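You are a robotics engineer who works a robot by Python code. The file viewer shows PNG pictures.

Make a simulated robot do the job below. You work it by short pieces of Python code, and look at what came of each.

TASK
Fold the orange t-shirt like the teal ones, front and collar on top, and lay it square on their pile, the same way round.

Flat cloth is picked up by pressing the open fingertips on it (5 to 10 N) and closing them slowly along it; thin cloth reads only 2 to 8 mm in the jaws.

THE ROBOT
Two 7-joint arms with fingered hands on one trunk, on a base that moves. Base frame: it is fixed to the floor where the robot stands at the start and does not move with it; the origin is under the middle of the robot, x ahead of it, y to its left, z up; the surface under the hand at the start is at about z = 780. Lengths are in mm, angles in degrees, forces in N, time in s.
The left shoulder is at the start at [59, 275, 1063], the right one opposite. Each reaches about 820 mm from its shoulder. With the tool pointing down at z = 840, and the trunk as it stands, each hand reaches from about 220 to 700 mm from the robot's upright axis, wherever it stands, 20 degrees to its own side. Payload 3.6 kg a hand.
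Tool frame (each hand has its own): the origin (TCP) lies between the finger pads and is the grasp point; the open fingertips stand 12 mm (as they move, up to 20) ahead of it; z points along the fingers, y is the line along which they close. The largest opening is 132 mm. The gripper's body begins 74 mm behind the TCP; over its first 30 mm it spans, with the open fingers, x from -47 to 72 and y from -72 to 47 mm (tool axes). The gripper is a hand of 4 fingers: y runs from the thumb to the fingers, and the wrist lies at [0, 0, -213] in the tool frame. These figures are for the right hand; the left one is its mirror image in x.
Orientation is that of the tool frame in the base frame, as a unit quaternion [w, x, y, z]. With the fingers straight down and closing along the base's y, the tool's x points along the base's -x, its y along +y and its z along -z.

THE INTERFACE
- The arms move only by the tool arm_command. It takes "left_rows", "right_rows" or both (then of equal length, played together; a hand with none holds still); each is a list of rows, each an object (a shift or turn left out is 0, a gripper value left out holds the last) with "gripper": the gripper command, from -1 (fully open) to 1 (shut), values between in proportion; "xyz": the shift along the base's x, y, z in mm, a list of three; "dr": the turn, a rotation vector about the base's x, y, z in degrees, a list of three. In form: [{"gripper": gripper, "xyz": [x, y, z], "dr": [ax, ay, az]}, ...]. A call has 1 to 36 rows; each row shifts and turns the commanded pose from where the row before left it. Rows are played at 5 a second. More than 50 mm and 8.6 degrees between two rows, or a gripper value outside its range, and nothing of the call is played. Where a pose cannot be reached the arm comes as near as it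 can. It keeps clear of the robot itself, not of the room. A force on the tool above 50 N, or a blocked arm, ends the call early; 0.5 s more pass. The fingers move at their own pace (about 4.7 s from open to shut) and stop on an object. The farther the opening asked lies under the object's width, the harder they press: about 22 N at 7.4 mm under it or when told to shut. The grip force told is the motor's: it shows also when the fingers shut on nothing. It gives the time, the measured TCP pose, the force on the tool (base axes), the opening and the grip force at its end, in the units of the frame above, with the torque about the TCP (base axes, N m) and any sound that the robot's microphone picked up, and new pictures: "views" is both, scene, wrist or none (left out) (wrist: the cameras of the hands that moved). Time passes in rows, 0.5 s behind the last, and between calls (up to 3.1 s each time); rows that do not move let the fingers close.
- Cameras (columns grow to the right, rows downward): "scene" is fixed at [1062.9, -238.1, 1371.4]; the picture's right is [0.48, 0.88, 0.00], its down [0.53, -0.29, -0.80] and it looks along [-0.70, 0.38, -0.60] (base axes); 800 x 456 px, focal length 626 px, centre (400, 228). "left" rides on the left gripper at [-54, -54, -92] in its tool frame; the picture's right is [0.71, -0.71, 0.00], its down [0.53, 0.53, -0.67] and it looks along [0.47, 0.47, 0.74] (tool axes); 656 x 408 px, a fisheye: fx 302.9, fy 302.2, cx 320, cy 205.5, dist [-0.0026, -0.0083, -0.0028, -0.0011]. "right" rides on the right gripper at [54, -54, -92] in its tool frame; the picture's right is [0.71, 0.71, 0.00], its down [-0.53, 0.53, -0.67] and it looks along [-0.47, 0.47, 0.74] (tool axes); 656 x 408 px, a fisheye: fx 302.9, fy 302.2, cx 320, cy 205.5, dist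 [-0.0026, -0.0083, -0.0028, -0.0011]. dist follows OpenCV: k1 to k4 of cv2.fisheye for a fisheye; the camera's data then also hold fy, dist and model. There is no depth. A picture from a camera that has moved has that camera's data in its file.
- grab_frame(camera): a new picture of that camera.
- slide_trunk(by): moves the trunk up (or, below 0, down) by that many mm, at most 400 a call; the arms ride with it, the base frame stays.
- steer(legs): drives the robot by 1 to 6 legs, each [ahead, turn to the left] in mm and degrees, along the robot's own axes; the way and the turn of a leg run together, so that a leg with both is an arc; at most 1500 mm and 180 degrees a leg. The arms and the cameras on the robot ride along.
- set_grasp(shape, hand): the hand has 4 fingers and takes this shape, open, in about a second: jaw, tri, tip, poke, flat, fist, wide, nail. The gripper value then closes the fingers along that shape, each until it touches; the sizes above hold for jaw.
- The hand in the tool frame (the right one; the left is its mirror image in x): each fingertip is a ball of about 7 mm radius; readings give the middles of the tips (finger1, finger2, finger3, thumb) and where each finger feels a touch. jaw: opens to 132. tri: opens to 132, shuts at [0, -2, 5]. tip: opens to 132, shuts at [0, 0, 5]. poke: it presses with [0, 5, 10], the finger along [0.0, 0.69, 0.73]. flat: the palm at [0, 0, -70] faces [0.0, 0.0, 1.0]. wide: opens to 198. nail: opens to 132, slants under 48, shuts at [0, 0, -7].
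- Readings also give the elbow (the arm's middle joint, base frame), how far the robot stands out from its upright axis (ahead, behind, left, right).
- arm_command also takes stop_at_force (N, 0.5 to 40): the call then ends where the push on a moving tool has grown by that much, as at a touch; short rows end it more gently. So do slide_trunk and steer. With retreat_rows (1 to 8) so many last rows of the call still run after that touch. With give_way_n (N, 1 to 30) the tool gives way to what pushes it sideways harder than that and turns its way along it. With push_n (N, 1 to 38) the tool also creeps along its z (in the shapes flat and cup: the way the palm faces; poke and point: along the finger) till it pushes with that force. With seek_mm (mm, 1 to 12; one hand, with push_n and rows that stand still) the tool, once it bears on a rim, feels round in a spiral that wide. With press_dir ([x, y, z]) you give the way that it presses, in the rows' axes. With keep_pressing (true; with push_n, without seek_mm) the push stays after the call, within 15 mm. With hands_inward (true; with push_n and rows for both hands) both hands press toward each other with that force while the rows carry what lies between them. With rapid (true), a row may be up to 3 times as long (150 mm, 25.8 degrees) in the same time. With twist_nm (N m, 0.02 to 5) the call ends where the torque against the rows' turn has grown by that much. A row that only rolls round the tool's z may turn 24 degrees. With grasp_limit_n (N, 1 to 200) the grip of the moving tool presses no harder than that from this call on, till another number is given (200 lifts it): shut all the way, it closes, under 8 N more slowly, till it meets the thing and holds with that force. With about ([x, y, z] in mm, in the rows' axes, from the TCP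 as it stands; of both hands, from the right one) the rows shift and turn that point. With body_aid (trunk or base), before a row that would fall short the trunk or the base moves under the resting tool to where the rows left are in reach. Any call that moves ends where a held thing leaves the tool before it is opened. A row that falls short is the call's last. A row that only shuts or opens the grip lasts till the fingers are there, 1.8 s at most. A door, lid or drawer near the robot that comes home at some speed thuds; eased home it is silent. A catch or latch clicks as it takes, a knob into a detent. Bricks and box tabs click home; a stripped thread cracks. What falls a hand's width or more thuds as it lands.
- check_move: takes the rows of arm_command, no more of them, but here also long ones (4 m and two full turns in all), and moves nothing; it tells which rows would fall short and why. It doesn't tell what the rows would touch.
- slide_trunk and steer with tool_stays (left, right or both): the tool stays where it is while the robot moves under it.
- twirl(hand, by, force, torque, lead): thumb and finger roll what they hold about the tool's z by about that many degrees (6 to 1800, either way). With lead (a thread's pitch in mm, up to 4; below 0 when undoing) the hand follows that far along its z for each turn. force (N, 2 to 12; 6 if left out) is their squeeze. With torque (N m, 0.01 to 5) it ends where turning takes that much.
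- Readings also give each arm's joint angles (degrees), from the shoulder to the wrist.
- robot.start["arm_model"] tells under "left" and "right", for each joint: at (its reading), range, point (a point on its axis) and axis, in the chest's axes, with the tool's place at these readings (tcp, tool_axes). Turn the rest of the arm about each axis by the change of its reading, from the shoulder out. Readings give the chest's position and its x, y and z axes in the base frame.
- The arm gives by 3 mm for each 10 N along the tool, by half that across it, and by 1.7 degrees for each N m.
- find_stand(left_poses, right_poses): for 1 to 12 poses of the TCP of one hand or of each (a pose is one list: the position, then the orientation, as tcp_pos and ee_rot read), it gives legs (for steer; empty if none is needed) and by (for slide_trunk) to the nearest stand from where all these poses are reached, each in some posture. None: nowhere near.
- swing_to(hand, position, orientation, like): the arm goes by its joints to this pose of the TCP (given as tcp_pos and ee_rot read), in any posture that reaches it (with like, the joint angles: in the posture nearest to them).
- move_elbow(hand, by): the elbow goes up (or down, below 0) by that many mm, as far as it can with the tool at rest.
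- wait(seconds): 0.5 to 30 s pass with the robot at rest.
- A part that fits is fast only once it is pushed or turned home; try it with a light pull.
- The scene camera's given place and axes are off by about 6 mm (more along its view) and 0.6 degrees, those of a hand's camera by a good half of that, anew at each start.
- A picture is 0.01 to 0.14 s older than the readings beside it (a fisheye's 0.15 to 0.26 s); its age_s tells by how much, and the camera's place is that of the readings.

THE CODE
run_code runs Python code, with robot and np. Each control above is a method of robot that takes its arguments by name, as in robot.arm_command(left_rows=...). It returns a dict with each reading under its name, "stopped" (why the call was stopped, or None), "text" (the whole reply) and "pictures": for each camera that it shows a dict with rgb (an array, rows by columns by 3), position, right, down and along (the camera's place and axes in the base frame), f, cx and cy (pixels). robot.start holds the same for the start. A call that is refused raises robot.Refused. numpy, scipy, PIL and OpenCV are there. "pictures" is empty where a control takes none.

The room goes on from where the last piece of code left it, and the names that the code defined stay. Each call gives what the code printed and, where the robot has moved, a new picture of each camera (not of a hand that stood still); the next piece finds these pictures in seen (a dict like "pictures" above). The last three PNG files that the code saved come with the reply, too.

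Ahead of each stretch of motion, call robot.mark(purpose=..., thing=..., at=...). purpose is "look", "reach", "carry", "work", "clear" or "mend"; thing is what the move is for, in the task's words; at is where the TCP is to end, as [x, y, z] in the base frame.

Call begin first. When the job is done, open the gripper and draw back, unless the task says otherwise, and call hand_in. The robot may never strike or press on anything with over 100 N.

Request:
begin()

```text
The code runs in /workdir/runs/start0.
t: 0.0
left_tcp_pos: [461.5, 317.4, 1018.0]
left_ee_rot: [-0.001, -0.004, 1.0, -0.002]
left_force: [0.0, 0.0, 0.0]
left_moment: [0.0, 0.0, 0.0]
left_gripper_width: 131.8
left_grip_force: 0.0
left_shape: jaw
left_fingertips: [[-72.3, 0.2, 5.1], [-0.2, 73.1, 5.1], [73.7, 0.3, 5.2], [-0.1, -72.8, 5.0]]
left_joint angles: [109.9, 77.0, -83.0, 97.8, -66.1, 96.9, -45.0]
left_elbow: [239.0, 499.1, 1185.8]
right_tcp_pos: [477.1, -138.0, 1079.5]
right_ee_rot: [0.004, 0.003, 1.0, 0.001]
right_force: [0.0, 0.0, 0.0]
right_moment: [0.0, 0.0, 0.0]
right_gripper_width: 131.8
right_grip_force: 0.0
right_shape: jaw
right_fingertips: [[71.4, -0.4, 4.6], [0.2, 71.7, 4.7], [-72.2, -0.6, 5.0], [0.3, -72.5, 4.9]]
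right_joint angles: [124.4, 49.9, -87.3, 81.0, 122.6, -97.1, -32.4]
right_elbow: [301.1, -363.9, 1241.2]
trunk travel left (down, up): [-316.0, 359.0]
robot x, y, heading: [-1.0, -0.1, -0.2]
stands out: [560.0, 250.0, 570.0, 440.0]
chest position: [18.7, 0.1, 1039.0]
chest axes: [[0.9964, 0.0, -0.0847], [0.0, 1.0, 0.0], [0.0847, 0.0, 0.9964]]
at 0 s; pictures: scene, right, left
```

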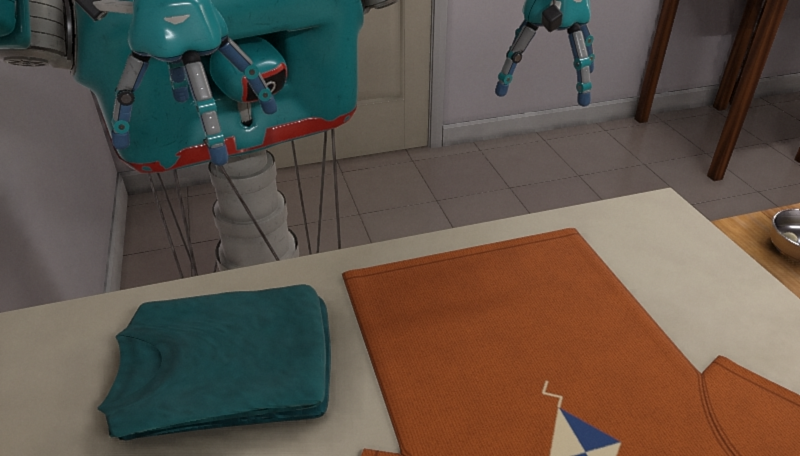

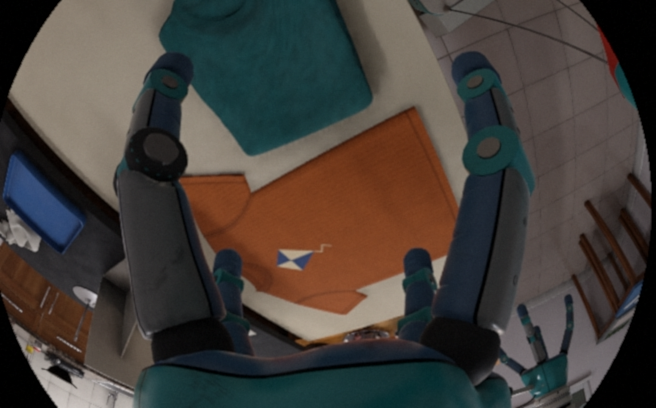

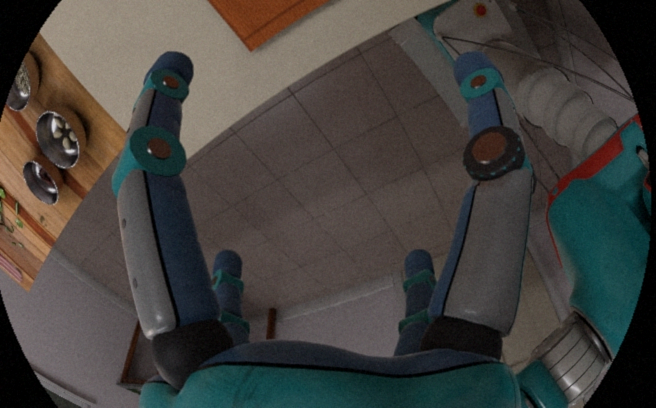

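```python
import cv2, numpy as np, json
from PIL import Image
S=robot.start
print(S.keys())
for k,v in S['pictures'].items():
    print(k,{a:(b if a!='rgb' else b.shape) for a,b in v.items()})
print(json.dumps(S['arm_model'],default=str))
import os; print(os.listdir('.'))
print([m for m in dir(robot) if not m.startswith('_')])
```

```text
dict_keys(['stopped', 'text', 't', 'left_tcp_pos', 'left_ee_rot', 'left_force', 'left_moment', 'left_gripper_width', 'left_grip_force', 'left_shape', 'left_fingertips', 'left_joint angles', 'left_elbow', 'right_tcp_pos', 'right_ee_rot', 'right_force', 'right_moment', 'right_gripper_width', 'right_grip_force', 'right_shape', 'right_fingertips', 'right_joint angles', 'right_elbow', 'trunk travel left (down, up)', 'robot x, y, heading', 'stands out', 'chest position', 'chest axes', 'pictures', 'arm_model'])
scene {'position': array([1062.9, -238.1, 1371.4]), 'right': array([0.4828, 0.8757, 0.    ]), 'down': array([ 0.5294, -0.2919, -0.7965]), 'along': array([-0.6975,  0.3846, -0.6046]), 'f': 626.4, 'cx': 400.0, 'cy': 228.0, 'age_s': 0.089, 'rgb': (456, 800, 3)}
right {'position': array([ 423.1, -192.1, 1171.8]), 'right': array([-0.703 ,  0.7113, -0.0029]), 'down': array([0.5243, 0.5209, 0.6736]), 'along': array([ 0.4806,  0.472 , -0.7392]), 'f': 302.9, 'cx': 320.0, 'cy': 205.5, 'fy': 302.2, 'dist': array([-0.0026, -0.0083, -0.0028, -0.0011]), 'model': 'fisheye', 'age_s': 0.203, 'rgb': (408, 656, 3)}
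left {'position': array([ 515.8,  264.3, 1109.7]), 'right': array([-0.7032, -0.711 ,  0.0043]), 'down': array([-0.5271,  0.5253,  0.668 ]), 'along': array([-0.4773,  0.4674, -0.7442]), 'f': 302.9, 'cx': 320.0, 'cy': 205.5, 'fy': 302.2, 'dist': array([-0.0026, -0.0083, -0.0028, -0.0011]), 'model': 'fisheye', 'age_s': 0.21, 'rgb': (408, 656, 3)}
{"left": {"at": [109.87, 76.97, -82.96, 97.8, -66.12, 96.95, -44.95], "range": [[-66.0, 170.0], [-23.0, 147.0], [-147.0, 147.0], [2.0, 144.0], [-164.0, 164.0], [-115.0, 115.0], [-172.0, 172.0]], "point": [[18.9, 214.6, 1.4], [37.7, 274.6, 27.2], [82.0, 347.2, 66.4], [207.6, 499.0, 165.0], [288.2, 454.8, 194.9], [424.0, 318.2, 230.7], [428.6, 318.0, 175.9]], "axis": [[0.0003, -0.9553, -0.2955], [-0.3407, -0.278, 0.8981], [-0.473, -0.7749, -0.4193], [0.4377, 0.2063, -0.8751], [-0.6933, 0.6971, -0.1825], [0.7006, 0.7114, 0.0556], [-0.0835, 0.0043, 0.9965]], "slides": [false, false, false, false, false, false, false], "tcp": [441.7, 317.3, 18.5], "tool_axes": [[-0.9965, -0.0069, -0.0835], [-0.0065, 1.0, -0.0049], [0.0835, -0.0043, -0.9965]]}, "right": {"at": [124.37, 49.86, -87.33, 81.04, 122.61, -97.07, -32.4], "range": [[-66.0, 170.0], [-23.0, 147.0], [-147.0, 147.0], [2.0, 144.0], [-164.0, 164.0], [-115.0, 115.0], [-172.0, 172.0]], "point": [[18.9, -214.6, 1.4], [35.4, -273.3, 31.5], [100.4, -308.5, 89.0], [264.2, -364.1, 225.4], [330.4, -302.0, 258.8], [432.6, -138.5, 292.9], [437.7, -138.4, 238.2]], "axis": [[-0.0003, -0.9553, 0.2955], [0.5653, -0.2439, -0.788], [0.6942, -0.3753, 0.6142], [-0.5855, 0.202, 0.7851], [0.5217, 0.8351, 0.1742], [0.8382, -0.5398, 0.0775], [0.0933, 0.002, -0.9956]], "slides": [false, false, false, false, false, false, false], "tcp": [452.4, -138.1, 81.0], "tool_axes": [[-0.9956, 0.0047, -0.0933], [0.0045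, 1.0, 0.0024], [0.0933, 0.002, -0.9956]]}}
['now.json', '.link', '.new', '.mark', '.shown', 'printed.txt', 'pics']
['Refused', 'start']
at 0 s; pictures: none, as the robot has not moved
```

```python
def proj(cam,P):
    P=np.asarray(P,float); d=P-cam['position']
    x=d@cam['right']; y=d@cam['down']; z=d@cam['along']
    if cam.get('model')=='fisheye':
        r=np.hypot(x,y); th=np.arctan2(r,z); k=cam['dist']
        td=th*(1+k[0]*th**2+k[1]*th**4+k[2]*th**6+k[3]*th**8)
        s=td/np.maximum(r,1e-9)
        u=cam['f']*x*s+cam['cx']; v=cam['fy']*y*s+cam['cy']
        u=np.where(th>1.45,-1e4,u)
    else:
        u=cam['f']*x/z+cam['cx']; v=cam['f']*y/z+cam['cy']
        u=np.where(z<=0,-1e4,u)
    return np.stack([u,v],-1)
def ray(cam,u,v):
    if cam.get('model')=='fisheye':
        a=(u-cam['cx'])/cam['f']; b=(v-cam['cy'])/cam['fy']; td=np.hypot(a,b); k=cam['dist']; th=td
        for _ in range(30): th=td/(1+k[0]*th**2+k[1]*th**4+k[2]*th**6+k[3]*th**8)
        s=np.sin(th)/max(td,1e-9); d=a*s*cam['right']+b*s*cam['down']+np.cos(th)*cam['along']
    else:
        d=(u-cam['cx'])/cam['f']*cam['right']+(v-cam['cy'])/cam['f']*cam['down']+cam['along']
    return d/np.linalg.norm(d)
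def bp(cam,u,v,z=780):
    d=ray(cam,u,v); return cam['position']+d*(z-cam['position'][2])/d[2]
def tri(obs):
    A=np.zeros((3,3)); b=np.zeros(3)
    for cam,u,v in obs:
        d=ray(cam,u,v); M=np.eye(3)-np.outer(d,d); A+=M; b+=M@cam['position']
    p=np.linalg.solve(A,b)
    return p,[np.linalg.norm(np.cross(p-c['position'],ray(c,u,v))) for c,u,v in obs]
def ortho(cam,name,z=780,xr=(200,1200),yr=(-500,700),s=1.0,grid=100,gain=1.3):
    # picture: up = +x, left = +y
    xs=np.arange(xr[1],xr[0],-1/s); ys=np.arange(yr[1],yr[0],-1/s)
    X,Y=np.meshgrid(xs,ys,indexing='ij'); P=np.stack([X,Y,np.full_like(X,z)],-1)
    uv=proj(cam,P).astype(np.float32)
    im=cv2.remap(cam['rgb'],uv[...,0],uv[...,1],cv2.INTER_CUBIC)
    im=np.clip(im.astype(float)*gain,0,255).astype(np.uint8)
    raw=im.copy()
    if grid:
        ov=im.copy()
        for x in range(int(np.ceil(xr[0]/grid))*grid,int(xr[1])+1,grid):
            r=int(round((xr[1]-x)*s)); cv2.line(ov,(0,r),(im.shape[1],r),(255,255,255),1); cv2.putText(im,str(x),(2,r-2),0,0.45,(255,255,0),1);cv2.putText(ov,str(x),(2,r-2),0,0.45,(255,255,0),1)
        for y in range(int(np.ceil(yr[0]/grid))*grid,int(yr[1])+1,grid):
            c=int(round((yr[1]-y)*s)); cv2.line(ov,(c,0),(c,im.shape[0]),(255,255,255),1); cv2.putText(im,str(y),(c+2,12),0,0.45,(255,255,0),1);cv2.putText(ov,str(y),(c+2,12),0,0.45,(255,255,0),1)
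        im=cv2.addWeighted(im,0.7,ov,0.3,0)
    if name: Image.fromarray(im).save(name)
    return raw
def zoom(cam,name,box=None,k=2,gain=1.3):
    im=cam['rgb']
    if box: im=im[box[1]:box[3],box[0]:box[2]]
    im=cv2.resize(im,None,fx=k,fy=k,interpolation=cv2.INTER_CUBIC)
    Image.fromarray(np.clip(im*gain,0,255).astype(np.uint8)).save(name)
P0=S['pictures']
ortho(P0['scene'],'o_scene.png'); ortho(P0['right'],'o_right.png'); zoom(P0['scene'],'z_scene.png')
```

```text
at 0 s; pictures: o_scene.png, o_right.png, z_scene.png
```

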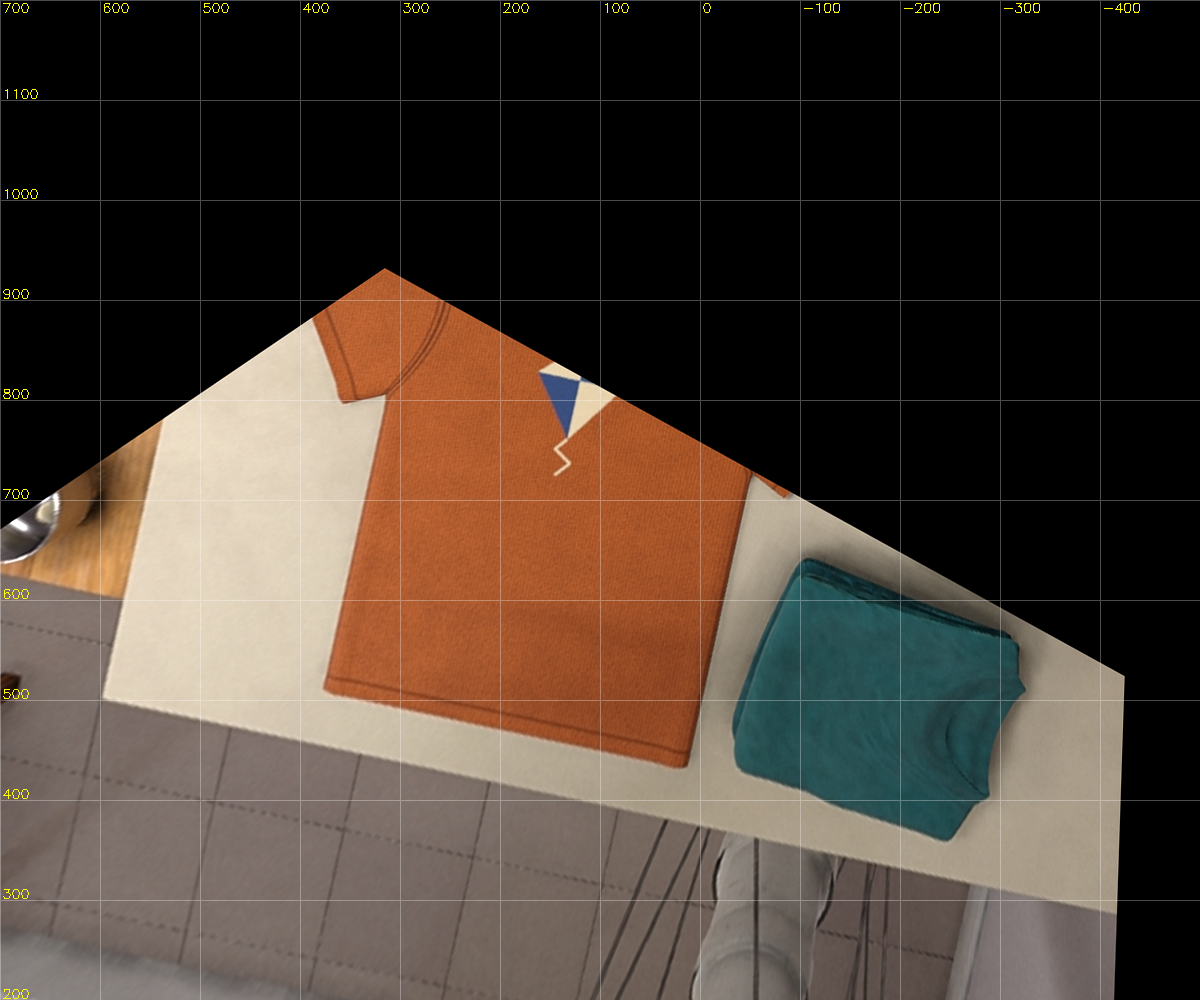

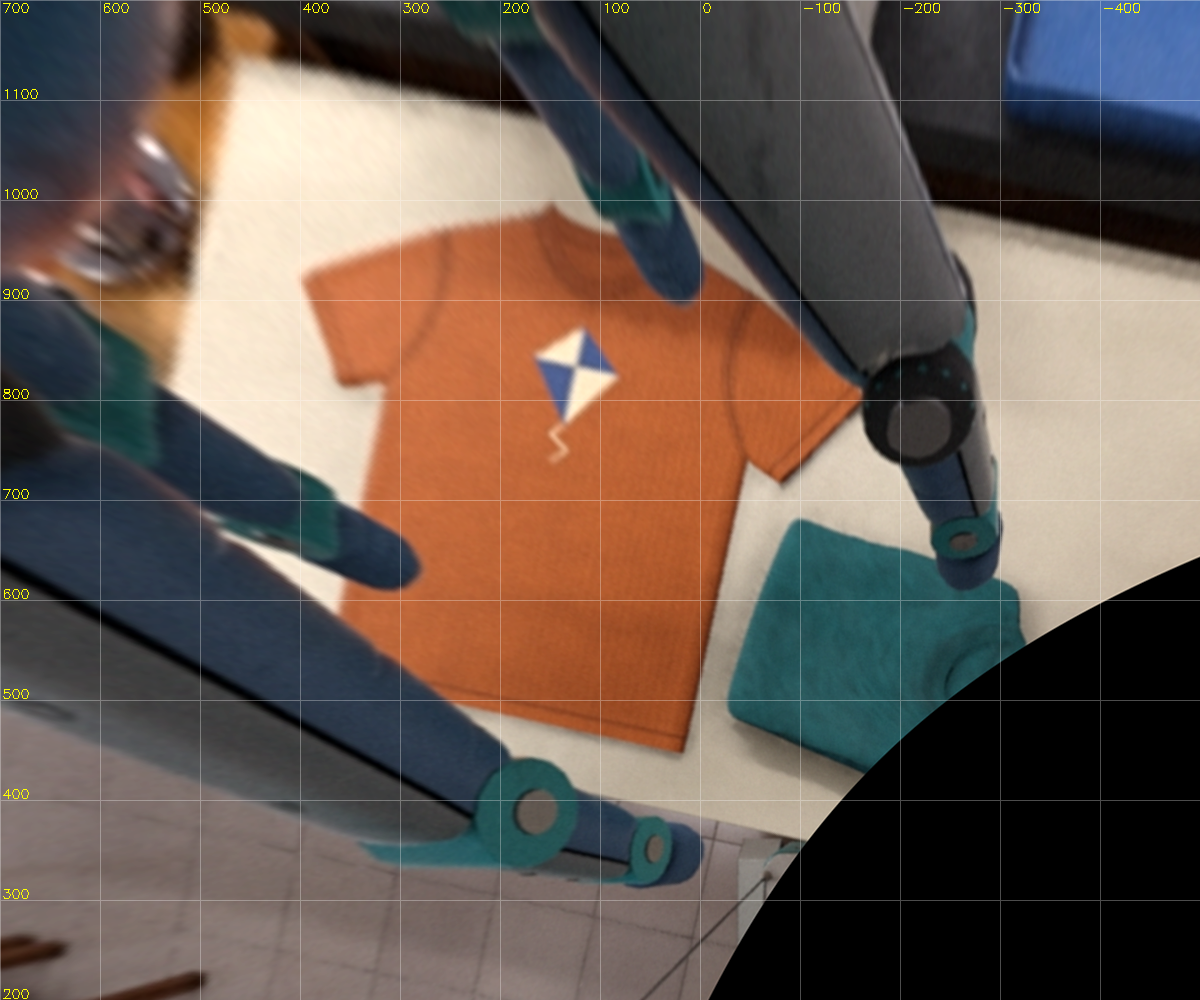

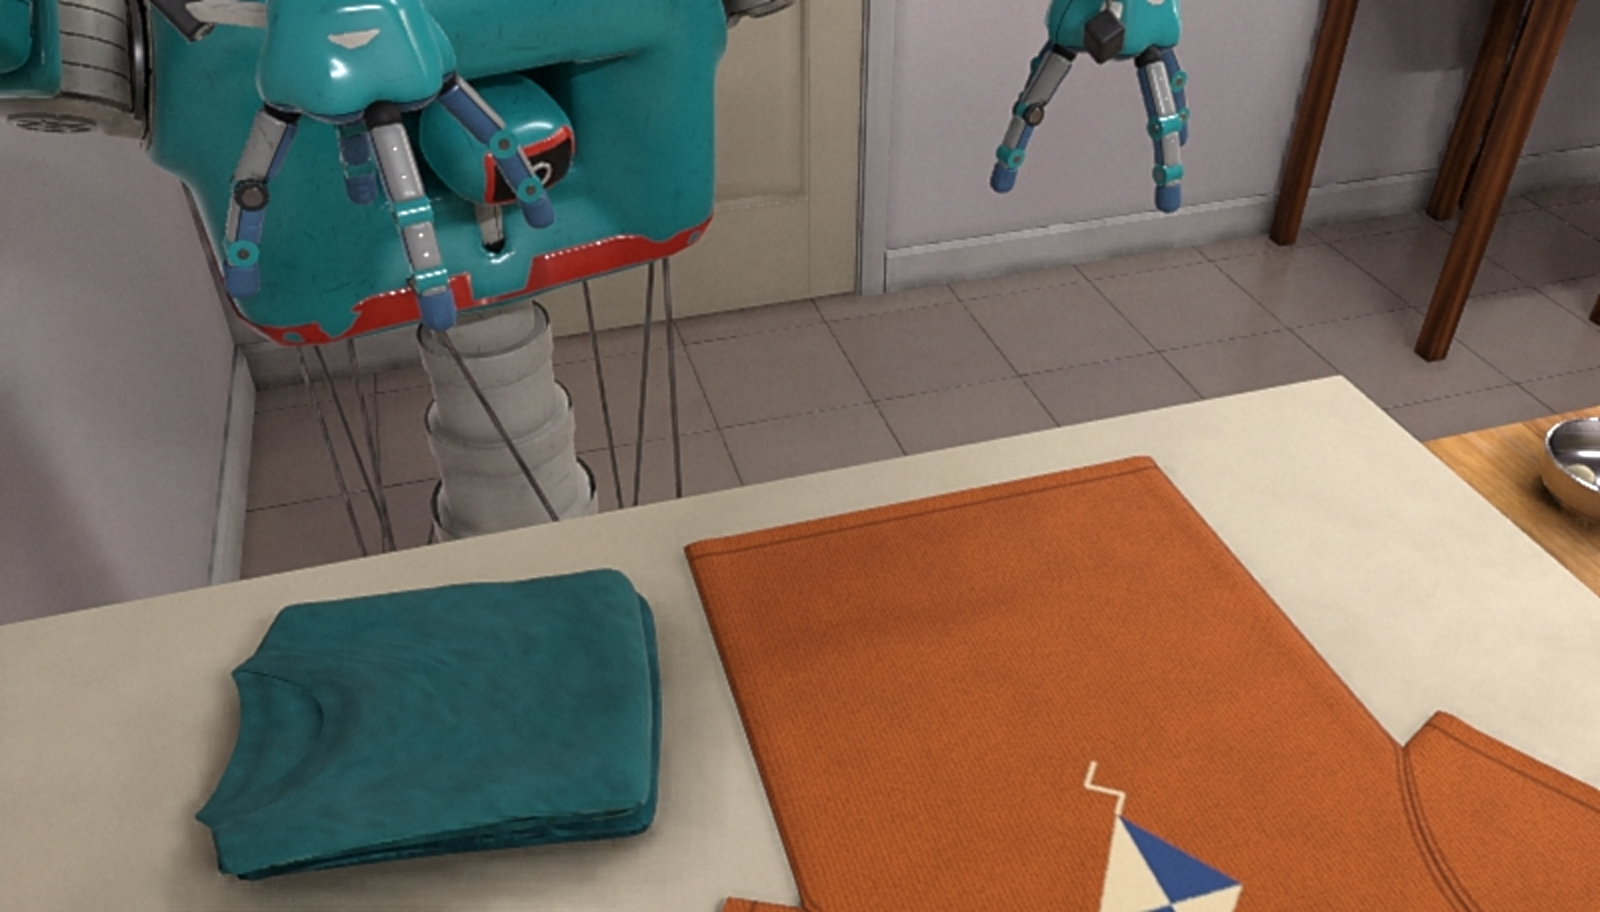

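```python
import datetime
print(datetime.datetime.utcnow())
# averaged stills for less grain
def avg(camname,n=4):
    fr=[robot.grab_frame(camera=camname) for _ in range(n)]
    cs=[f['pictures'][camname] if 'pictures' in f else f for f in fr]
    c=dict(cs[-1]); c['rgb']=np.mean([x['rgb'].astype(float) for x in cs],0).astype(np.uint8); return c
A0={k:avg(k) for k in ['scene','right','left']}
zoom(A0['right'],'z_r.png',(130,0,490,340),4,1.6)
zoom(A0['scene'],'z_s.png',(80,250,420,456),4,1.8)
zoom(A0['left'],'z_l.png',None,2,1.8)
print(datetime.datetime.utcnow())
```

```text
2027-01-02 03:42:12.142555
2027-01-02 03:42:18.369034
at 0 s; pictures: z_r.png, z_s.png, z_l.png
```

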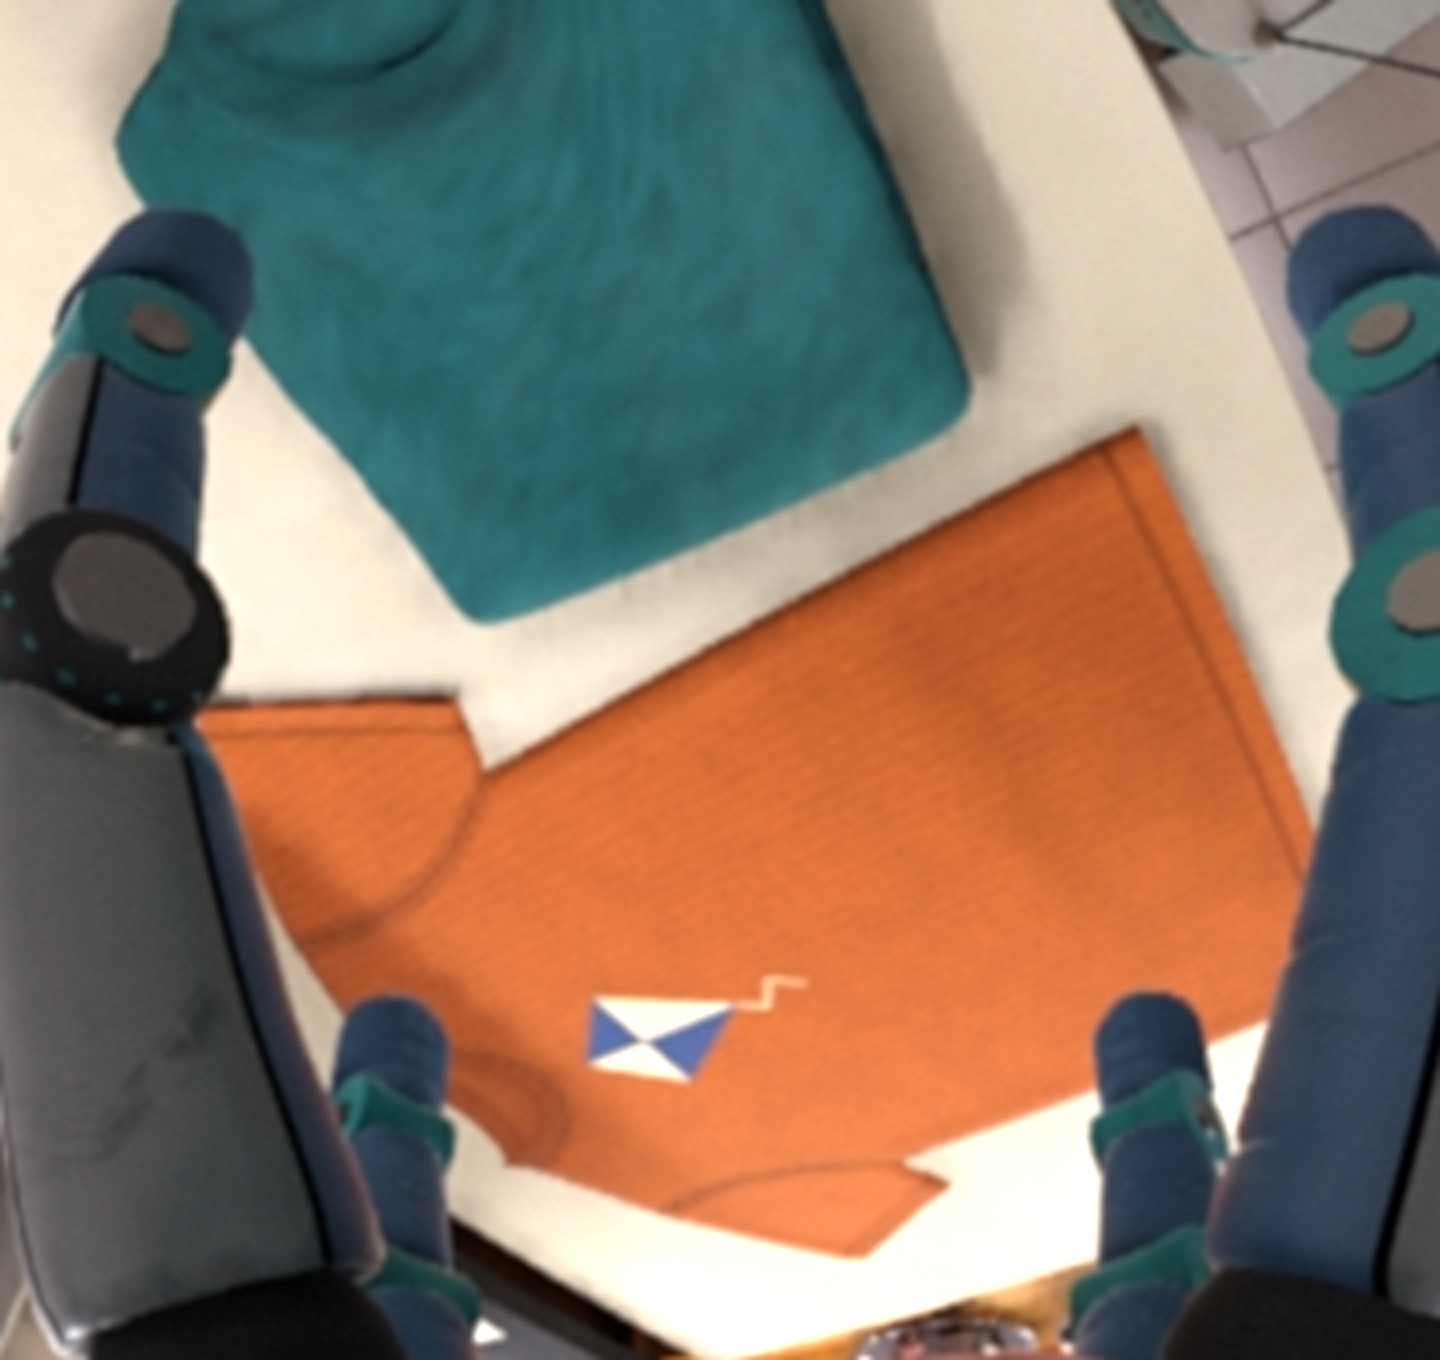

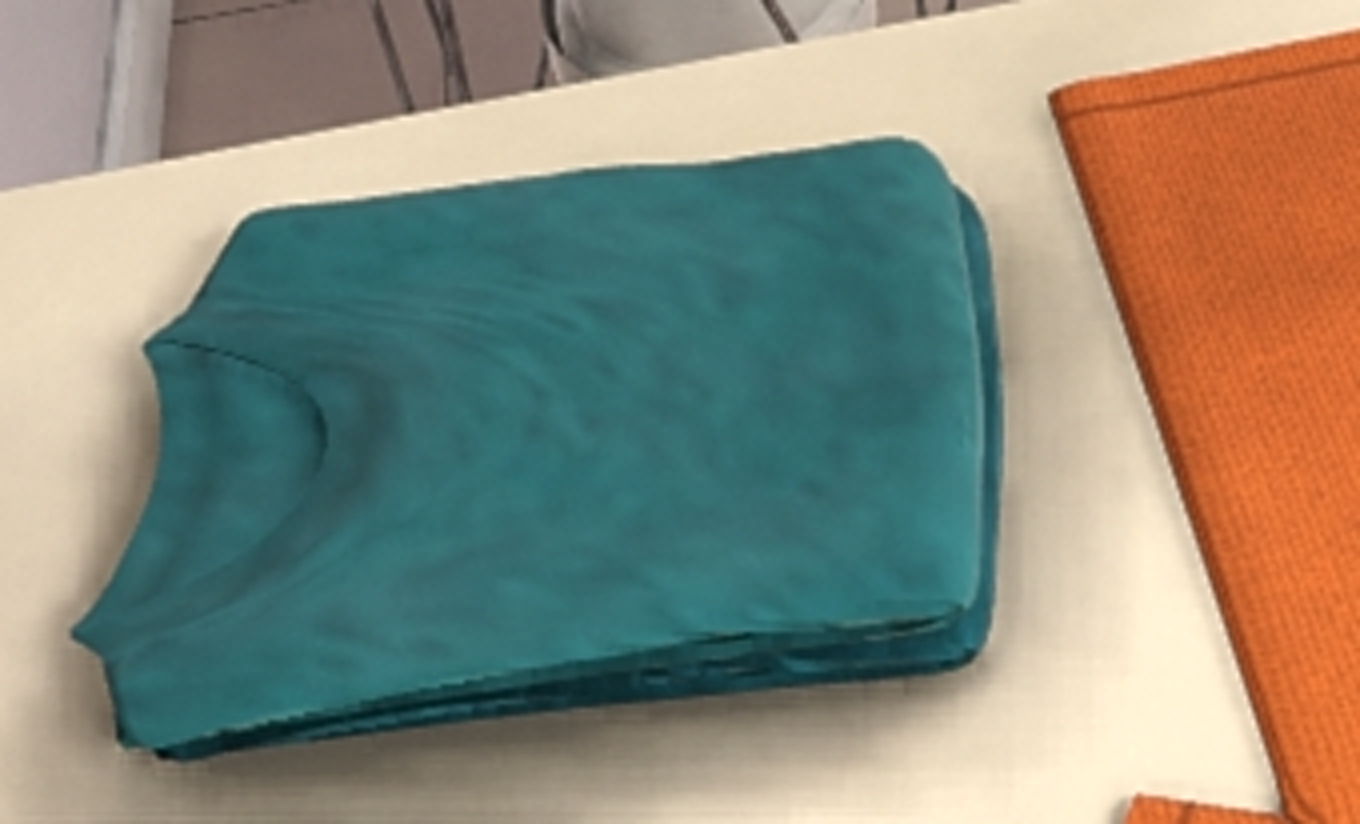

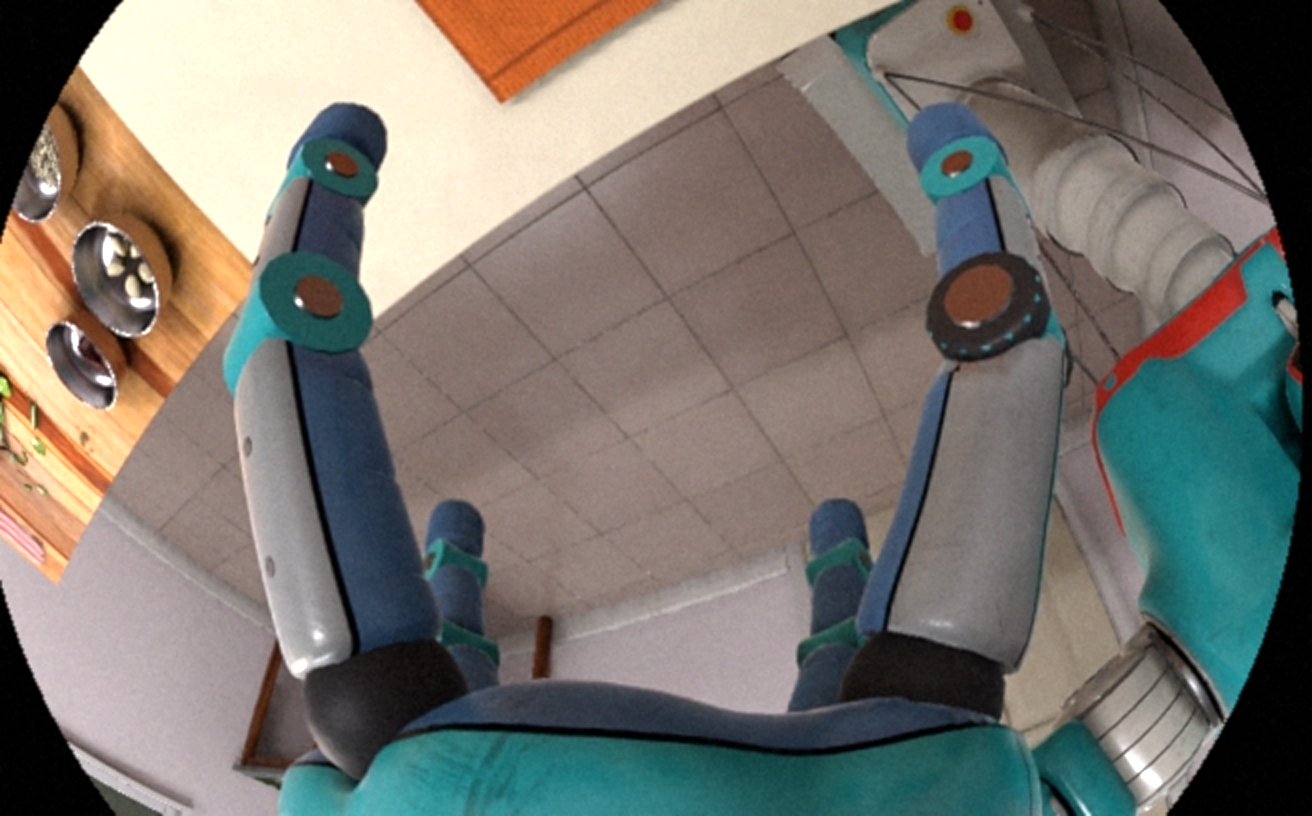

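```python
sc,rc,lc=A0['scene'],A0['right'],A0['left']
def R4(x,y): return (130+(x+0.5)/4-0.5,(y+0.5)/4-0.5)
def S2(x,y): return ((x+0.5)/2-0.5,(y+0.5)/2-0.5)
def S4(x,y): return (80+(x+0.5)/4-0.5,250+(y+0.5)/4-0.5)
prs={'hemR':(S2(686,547),R4(1140,428)),'kitebot':(S2(1119,815),R4(735,1005)),'kiteL':(S2(1242,886),R4(691,1081)),'tail':(S2(1094,763),R4(806,984)),
'pitL':(S2(1403,747),R4(905,1160)),'slvL':(S2(1441,712),R4(948,1184)),'slvR':(S2(727,898),R4(457,697)),'pitR':(S2(803,906),R4(485,772)),
'pileNL':(S4(925,148),R4(968,410)),'pileFL':(S4(968,600),R4(478,622)),'pileFR':(S4(120,742),R4(118,145)),'neck':(S4(327,440),R4(345,78))}
for k,(a,b) in prs.items():
    p,e=tri([(sc,*a),(rc,*b)]); print(k,p.round(1),np.round(e,1))
p,e=tri([(sc,*S2(1152,456)),(lc,*S2(502,102))]); print('hemL',p.round(1),np.round(e,1))
for k,a in {'tabcorner':S2(1340,376),'tabedge0':S2(0,625),'tabedge1':S2(680,497),'tableft':S2(1599,596)}.items(): print(k,bp(sc,*a,785).round(1))
```

```text
hemR [446.5  11.5 791.9] [1.4 1.4]
kitebot [767.4 127.8 790.4] [0.3 0.3]
kiteL [833.  156.8 788.9] [1.1 1.1]
tail [731.4 140.4 789.8] [1.2 1.2]
pitL [808.8 309.3 785.7] [0.2 0.2]
slvL [804.1 345.3 791.2] [0.9 0.9]
slvR [708.2 -84.6 789.6] [2.1 2.1]
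pitR [731.7 -52.5 790. ] [1.6 1.6]
pileNL [482.1 -47.6 821.9] [2.1 2.1]
pileFL [ 652.8 -106.5  821.1] [1.2 1.2]
pileFR [ 590.8 -307.6  820.2] [5.4 5.4]
neck [ 526.8 -247.8  834.7] [2.6 2.6]
hemL [519.6 366.  788.9] [3.5 3.5]
tabcorner [508.1 588.9 785. ]
tabedge0 [ 292.7 -414.6  785. ]
tabedge1 [386.8  32.6 785. ]
tableft [783.1 531.8 785. ]
at 0 s; pictures: none, as the robot has not moved
```

```python
from scipy.spatial.transform import Rotation as Rot
TH=np.radians(-11.8)
ea=np.array([np.cos(TH),np.sin(TH),0]); eb=np.array([-np.sin(TH),np.cos(TH),0]); ez=np.array([0,0,1.])
O=np.array([380.,0,0])   # point on near table edge
def W(a,b,z=0): return O+a*ea+b*eb+z*ez
def T(p): 
    p=np.asarray(p,float); return np.array([(p-O)@ea,(p-O)@eb,p[2]])
def ort(cam,name,z=788,ar=(-50,700),br=(-450,650),s=1.2,grid=50,gain=1.3):
    As=np.arange(ar[1],ar[0],-1/s); Bs=np.arange(br[1],br[0],-1/s)
    A,B=np.meshgrid(As,Bs,indexing='ij'); P=O+A[...,None]*ea+B[...,None]*eb+z*ez
    uv=proj(cam,P).astype(np.float32)
    im=cv2.remap(cam['rgb'],uv[...,0],uv[...,1],cv2.INTER_CUBIC)
    im=np.clip(im.astype(float)*gain,0,255).astype(np.uint8); raw=im.copy()
    if grid:
        ov=im.copy()
        for x in range(int(np.ceil(ar[0]/grid))*grid,int(ar[1])+1,grid):
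            r=int(round((ar[1]-x)*s)); cv2.line(ov,(0,r),(im.shape[1],r),(255,255,255),1)
        for y in range(int(np.ceil(br[0]/grid))*grid,int(br[1])+1,grid):
            c=int(round((br[1]-y)*s)); cv2.line(ov,(c,0),(c,im.shape[0]),(255,255,255),1)
        im=cv2.addWeighted(im,0.75,ov,0.25,0)
        for x in range(int(np.ceil(ar[0]/grid))*grid,int(ar[1])+1,grid):
            cv2.putText(im,str(x),(2,int(round((ar[1]-x)*s))-2),0,0.45,(0,255,0),1)
        for y in range(int(np.ceil(br[0]/grid))*grid,int(br[1])+1,grid):
            cv2.putText(im,str(y),(int(round((br[1]-y)*s))+2,12),0,0.45,(0,255,0),1)
    if name: Image.fromarray(im).save(name)
    return im
ort(sc,'a.png'); ort(rc,'b.png'); ort(sc,'c.png',z=822,ar=(0,350),br=(-350,50),s=2.5,gain=1.8)
def quat(R): 
    q=Rot.from_matrix(R).as_quat(); return [q[3],q[0],q[1],q[2]]
def Rq(q): return Rot.from_quat([q[1],q[2],q[3],q[0]]).as_matrix()
R0=np.diag([-1.,1,-1])
def Rz(d): return Rot.from_rotvec([0,0,d],degrees=True).as_matrix()
def Rv(ax,d): return Rot.from_rotvec(np.asarray(ax,float)*d,degrees=True).as_matrix()
for tilt in [0,15,30]:
    Rr=Rv(eb,-tilt)@Rz(-11.8)@R0; Rl=Rz(-11.8)@R0
    r=robot.find_stand(left_poses=[list(W(85,110,795))+quat(Rl)],right_poses=[list(W(515,110,795))+quat(Rr)])
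    print(tilt,Rr[:,2].round(2),r)
```

```text
0 [ 0.  0. -1.] {'stopped': None, 'text': 'legs: [[0.0, 14.0], [309.2, 0.0], [0.0, 16.0]]\nby: 0.0', 'legs': [[0.0, 14.0], [309.2, 0.0], [0.0, 16.0]], 'by': 0.0, 'pictures': {}}
15 [ 0.25 -0.05 -0.97] {'stopped': None, 'text': 'legs: [[0.0, 18.4], [237.2, 0.0], [0.0, 11.6]]\nby: 0.0', 'legs': [[0.0, 18.4], [237.2, 0.0], [0.0, 11.6]], 'by': 0.0, 'pictures': {}}
30 [ 0.49 -0.1  -0.87] {'stopped': None, 'text': 'legs: [[0.0, 26.6], [335.4, 0.0], [0.0, -26.6]]\nby: 0.0', 'legs': [[0.0, 26.6], [335.4, 0.0], [0.0, -26.6]], 'by': 0.0, 'pictures': {}}
at 0 s; pictures: scene, a.png, b.png, c.png
```

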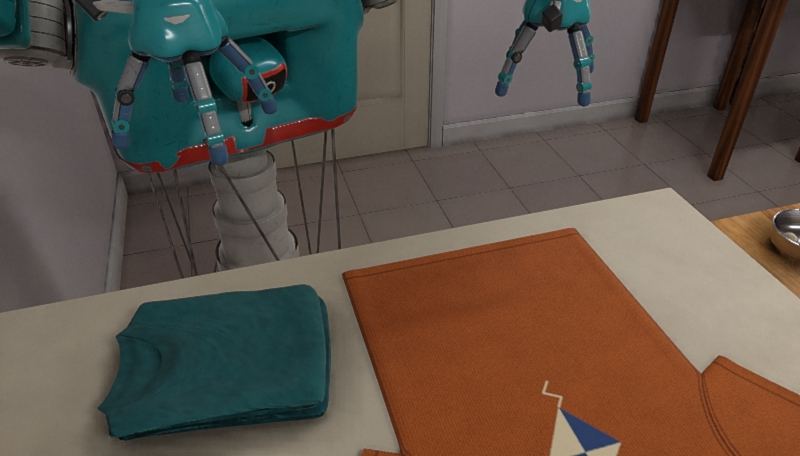

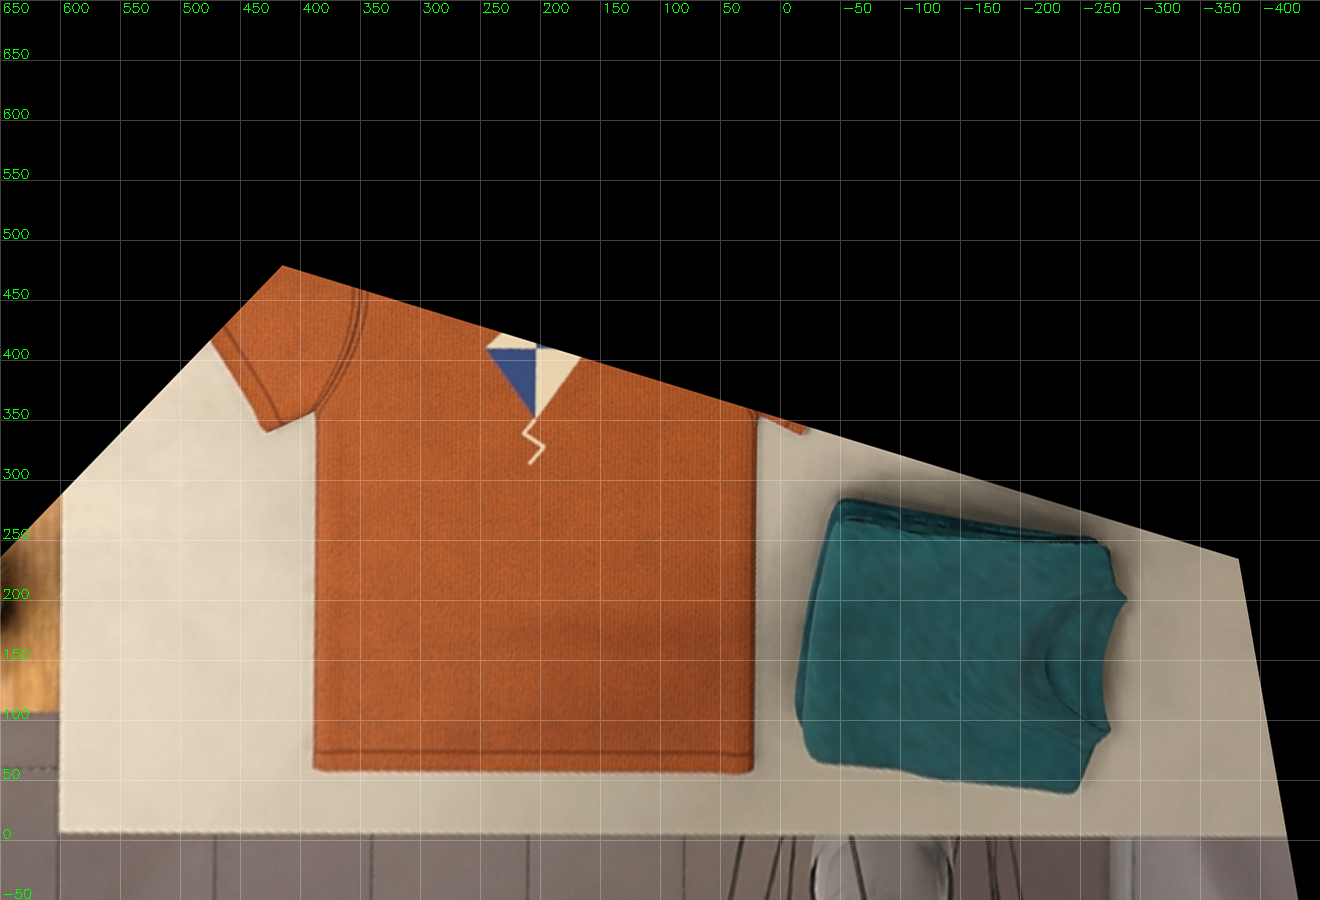

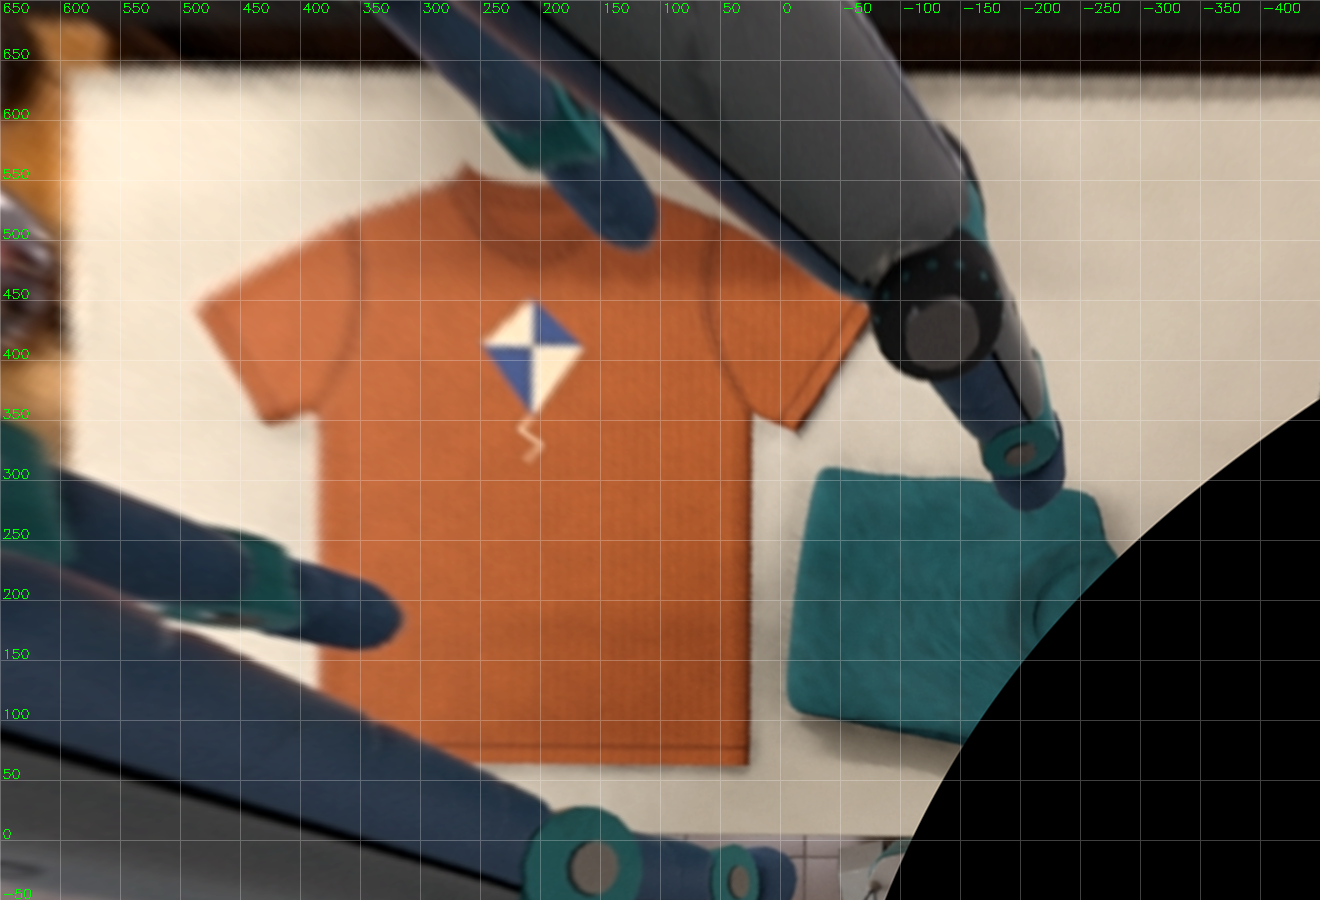

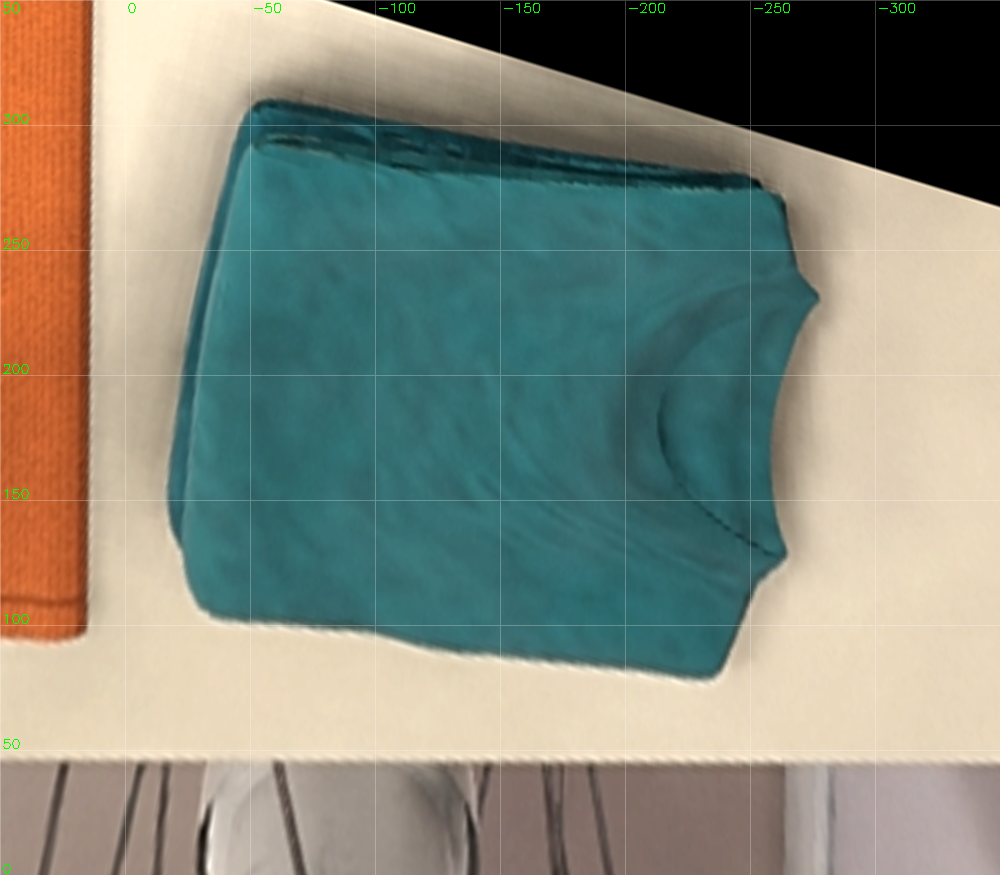

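```python
zoom(lc,'zl.png',(370,0,656,300),4,2.2)
zoom(rc,'zr.png',(390,0,656,200),4,2.2)
ortho(lc,'ol.png',z=150,xr=(-400,500),yr=(-400,600),gain=2.2)
```

```text
at 0 s; pictures: zl.png, zr.png, ol.png
```

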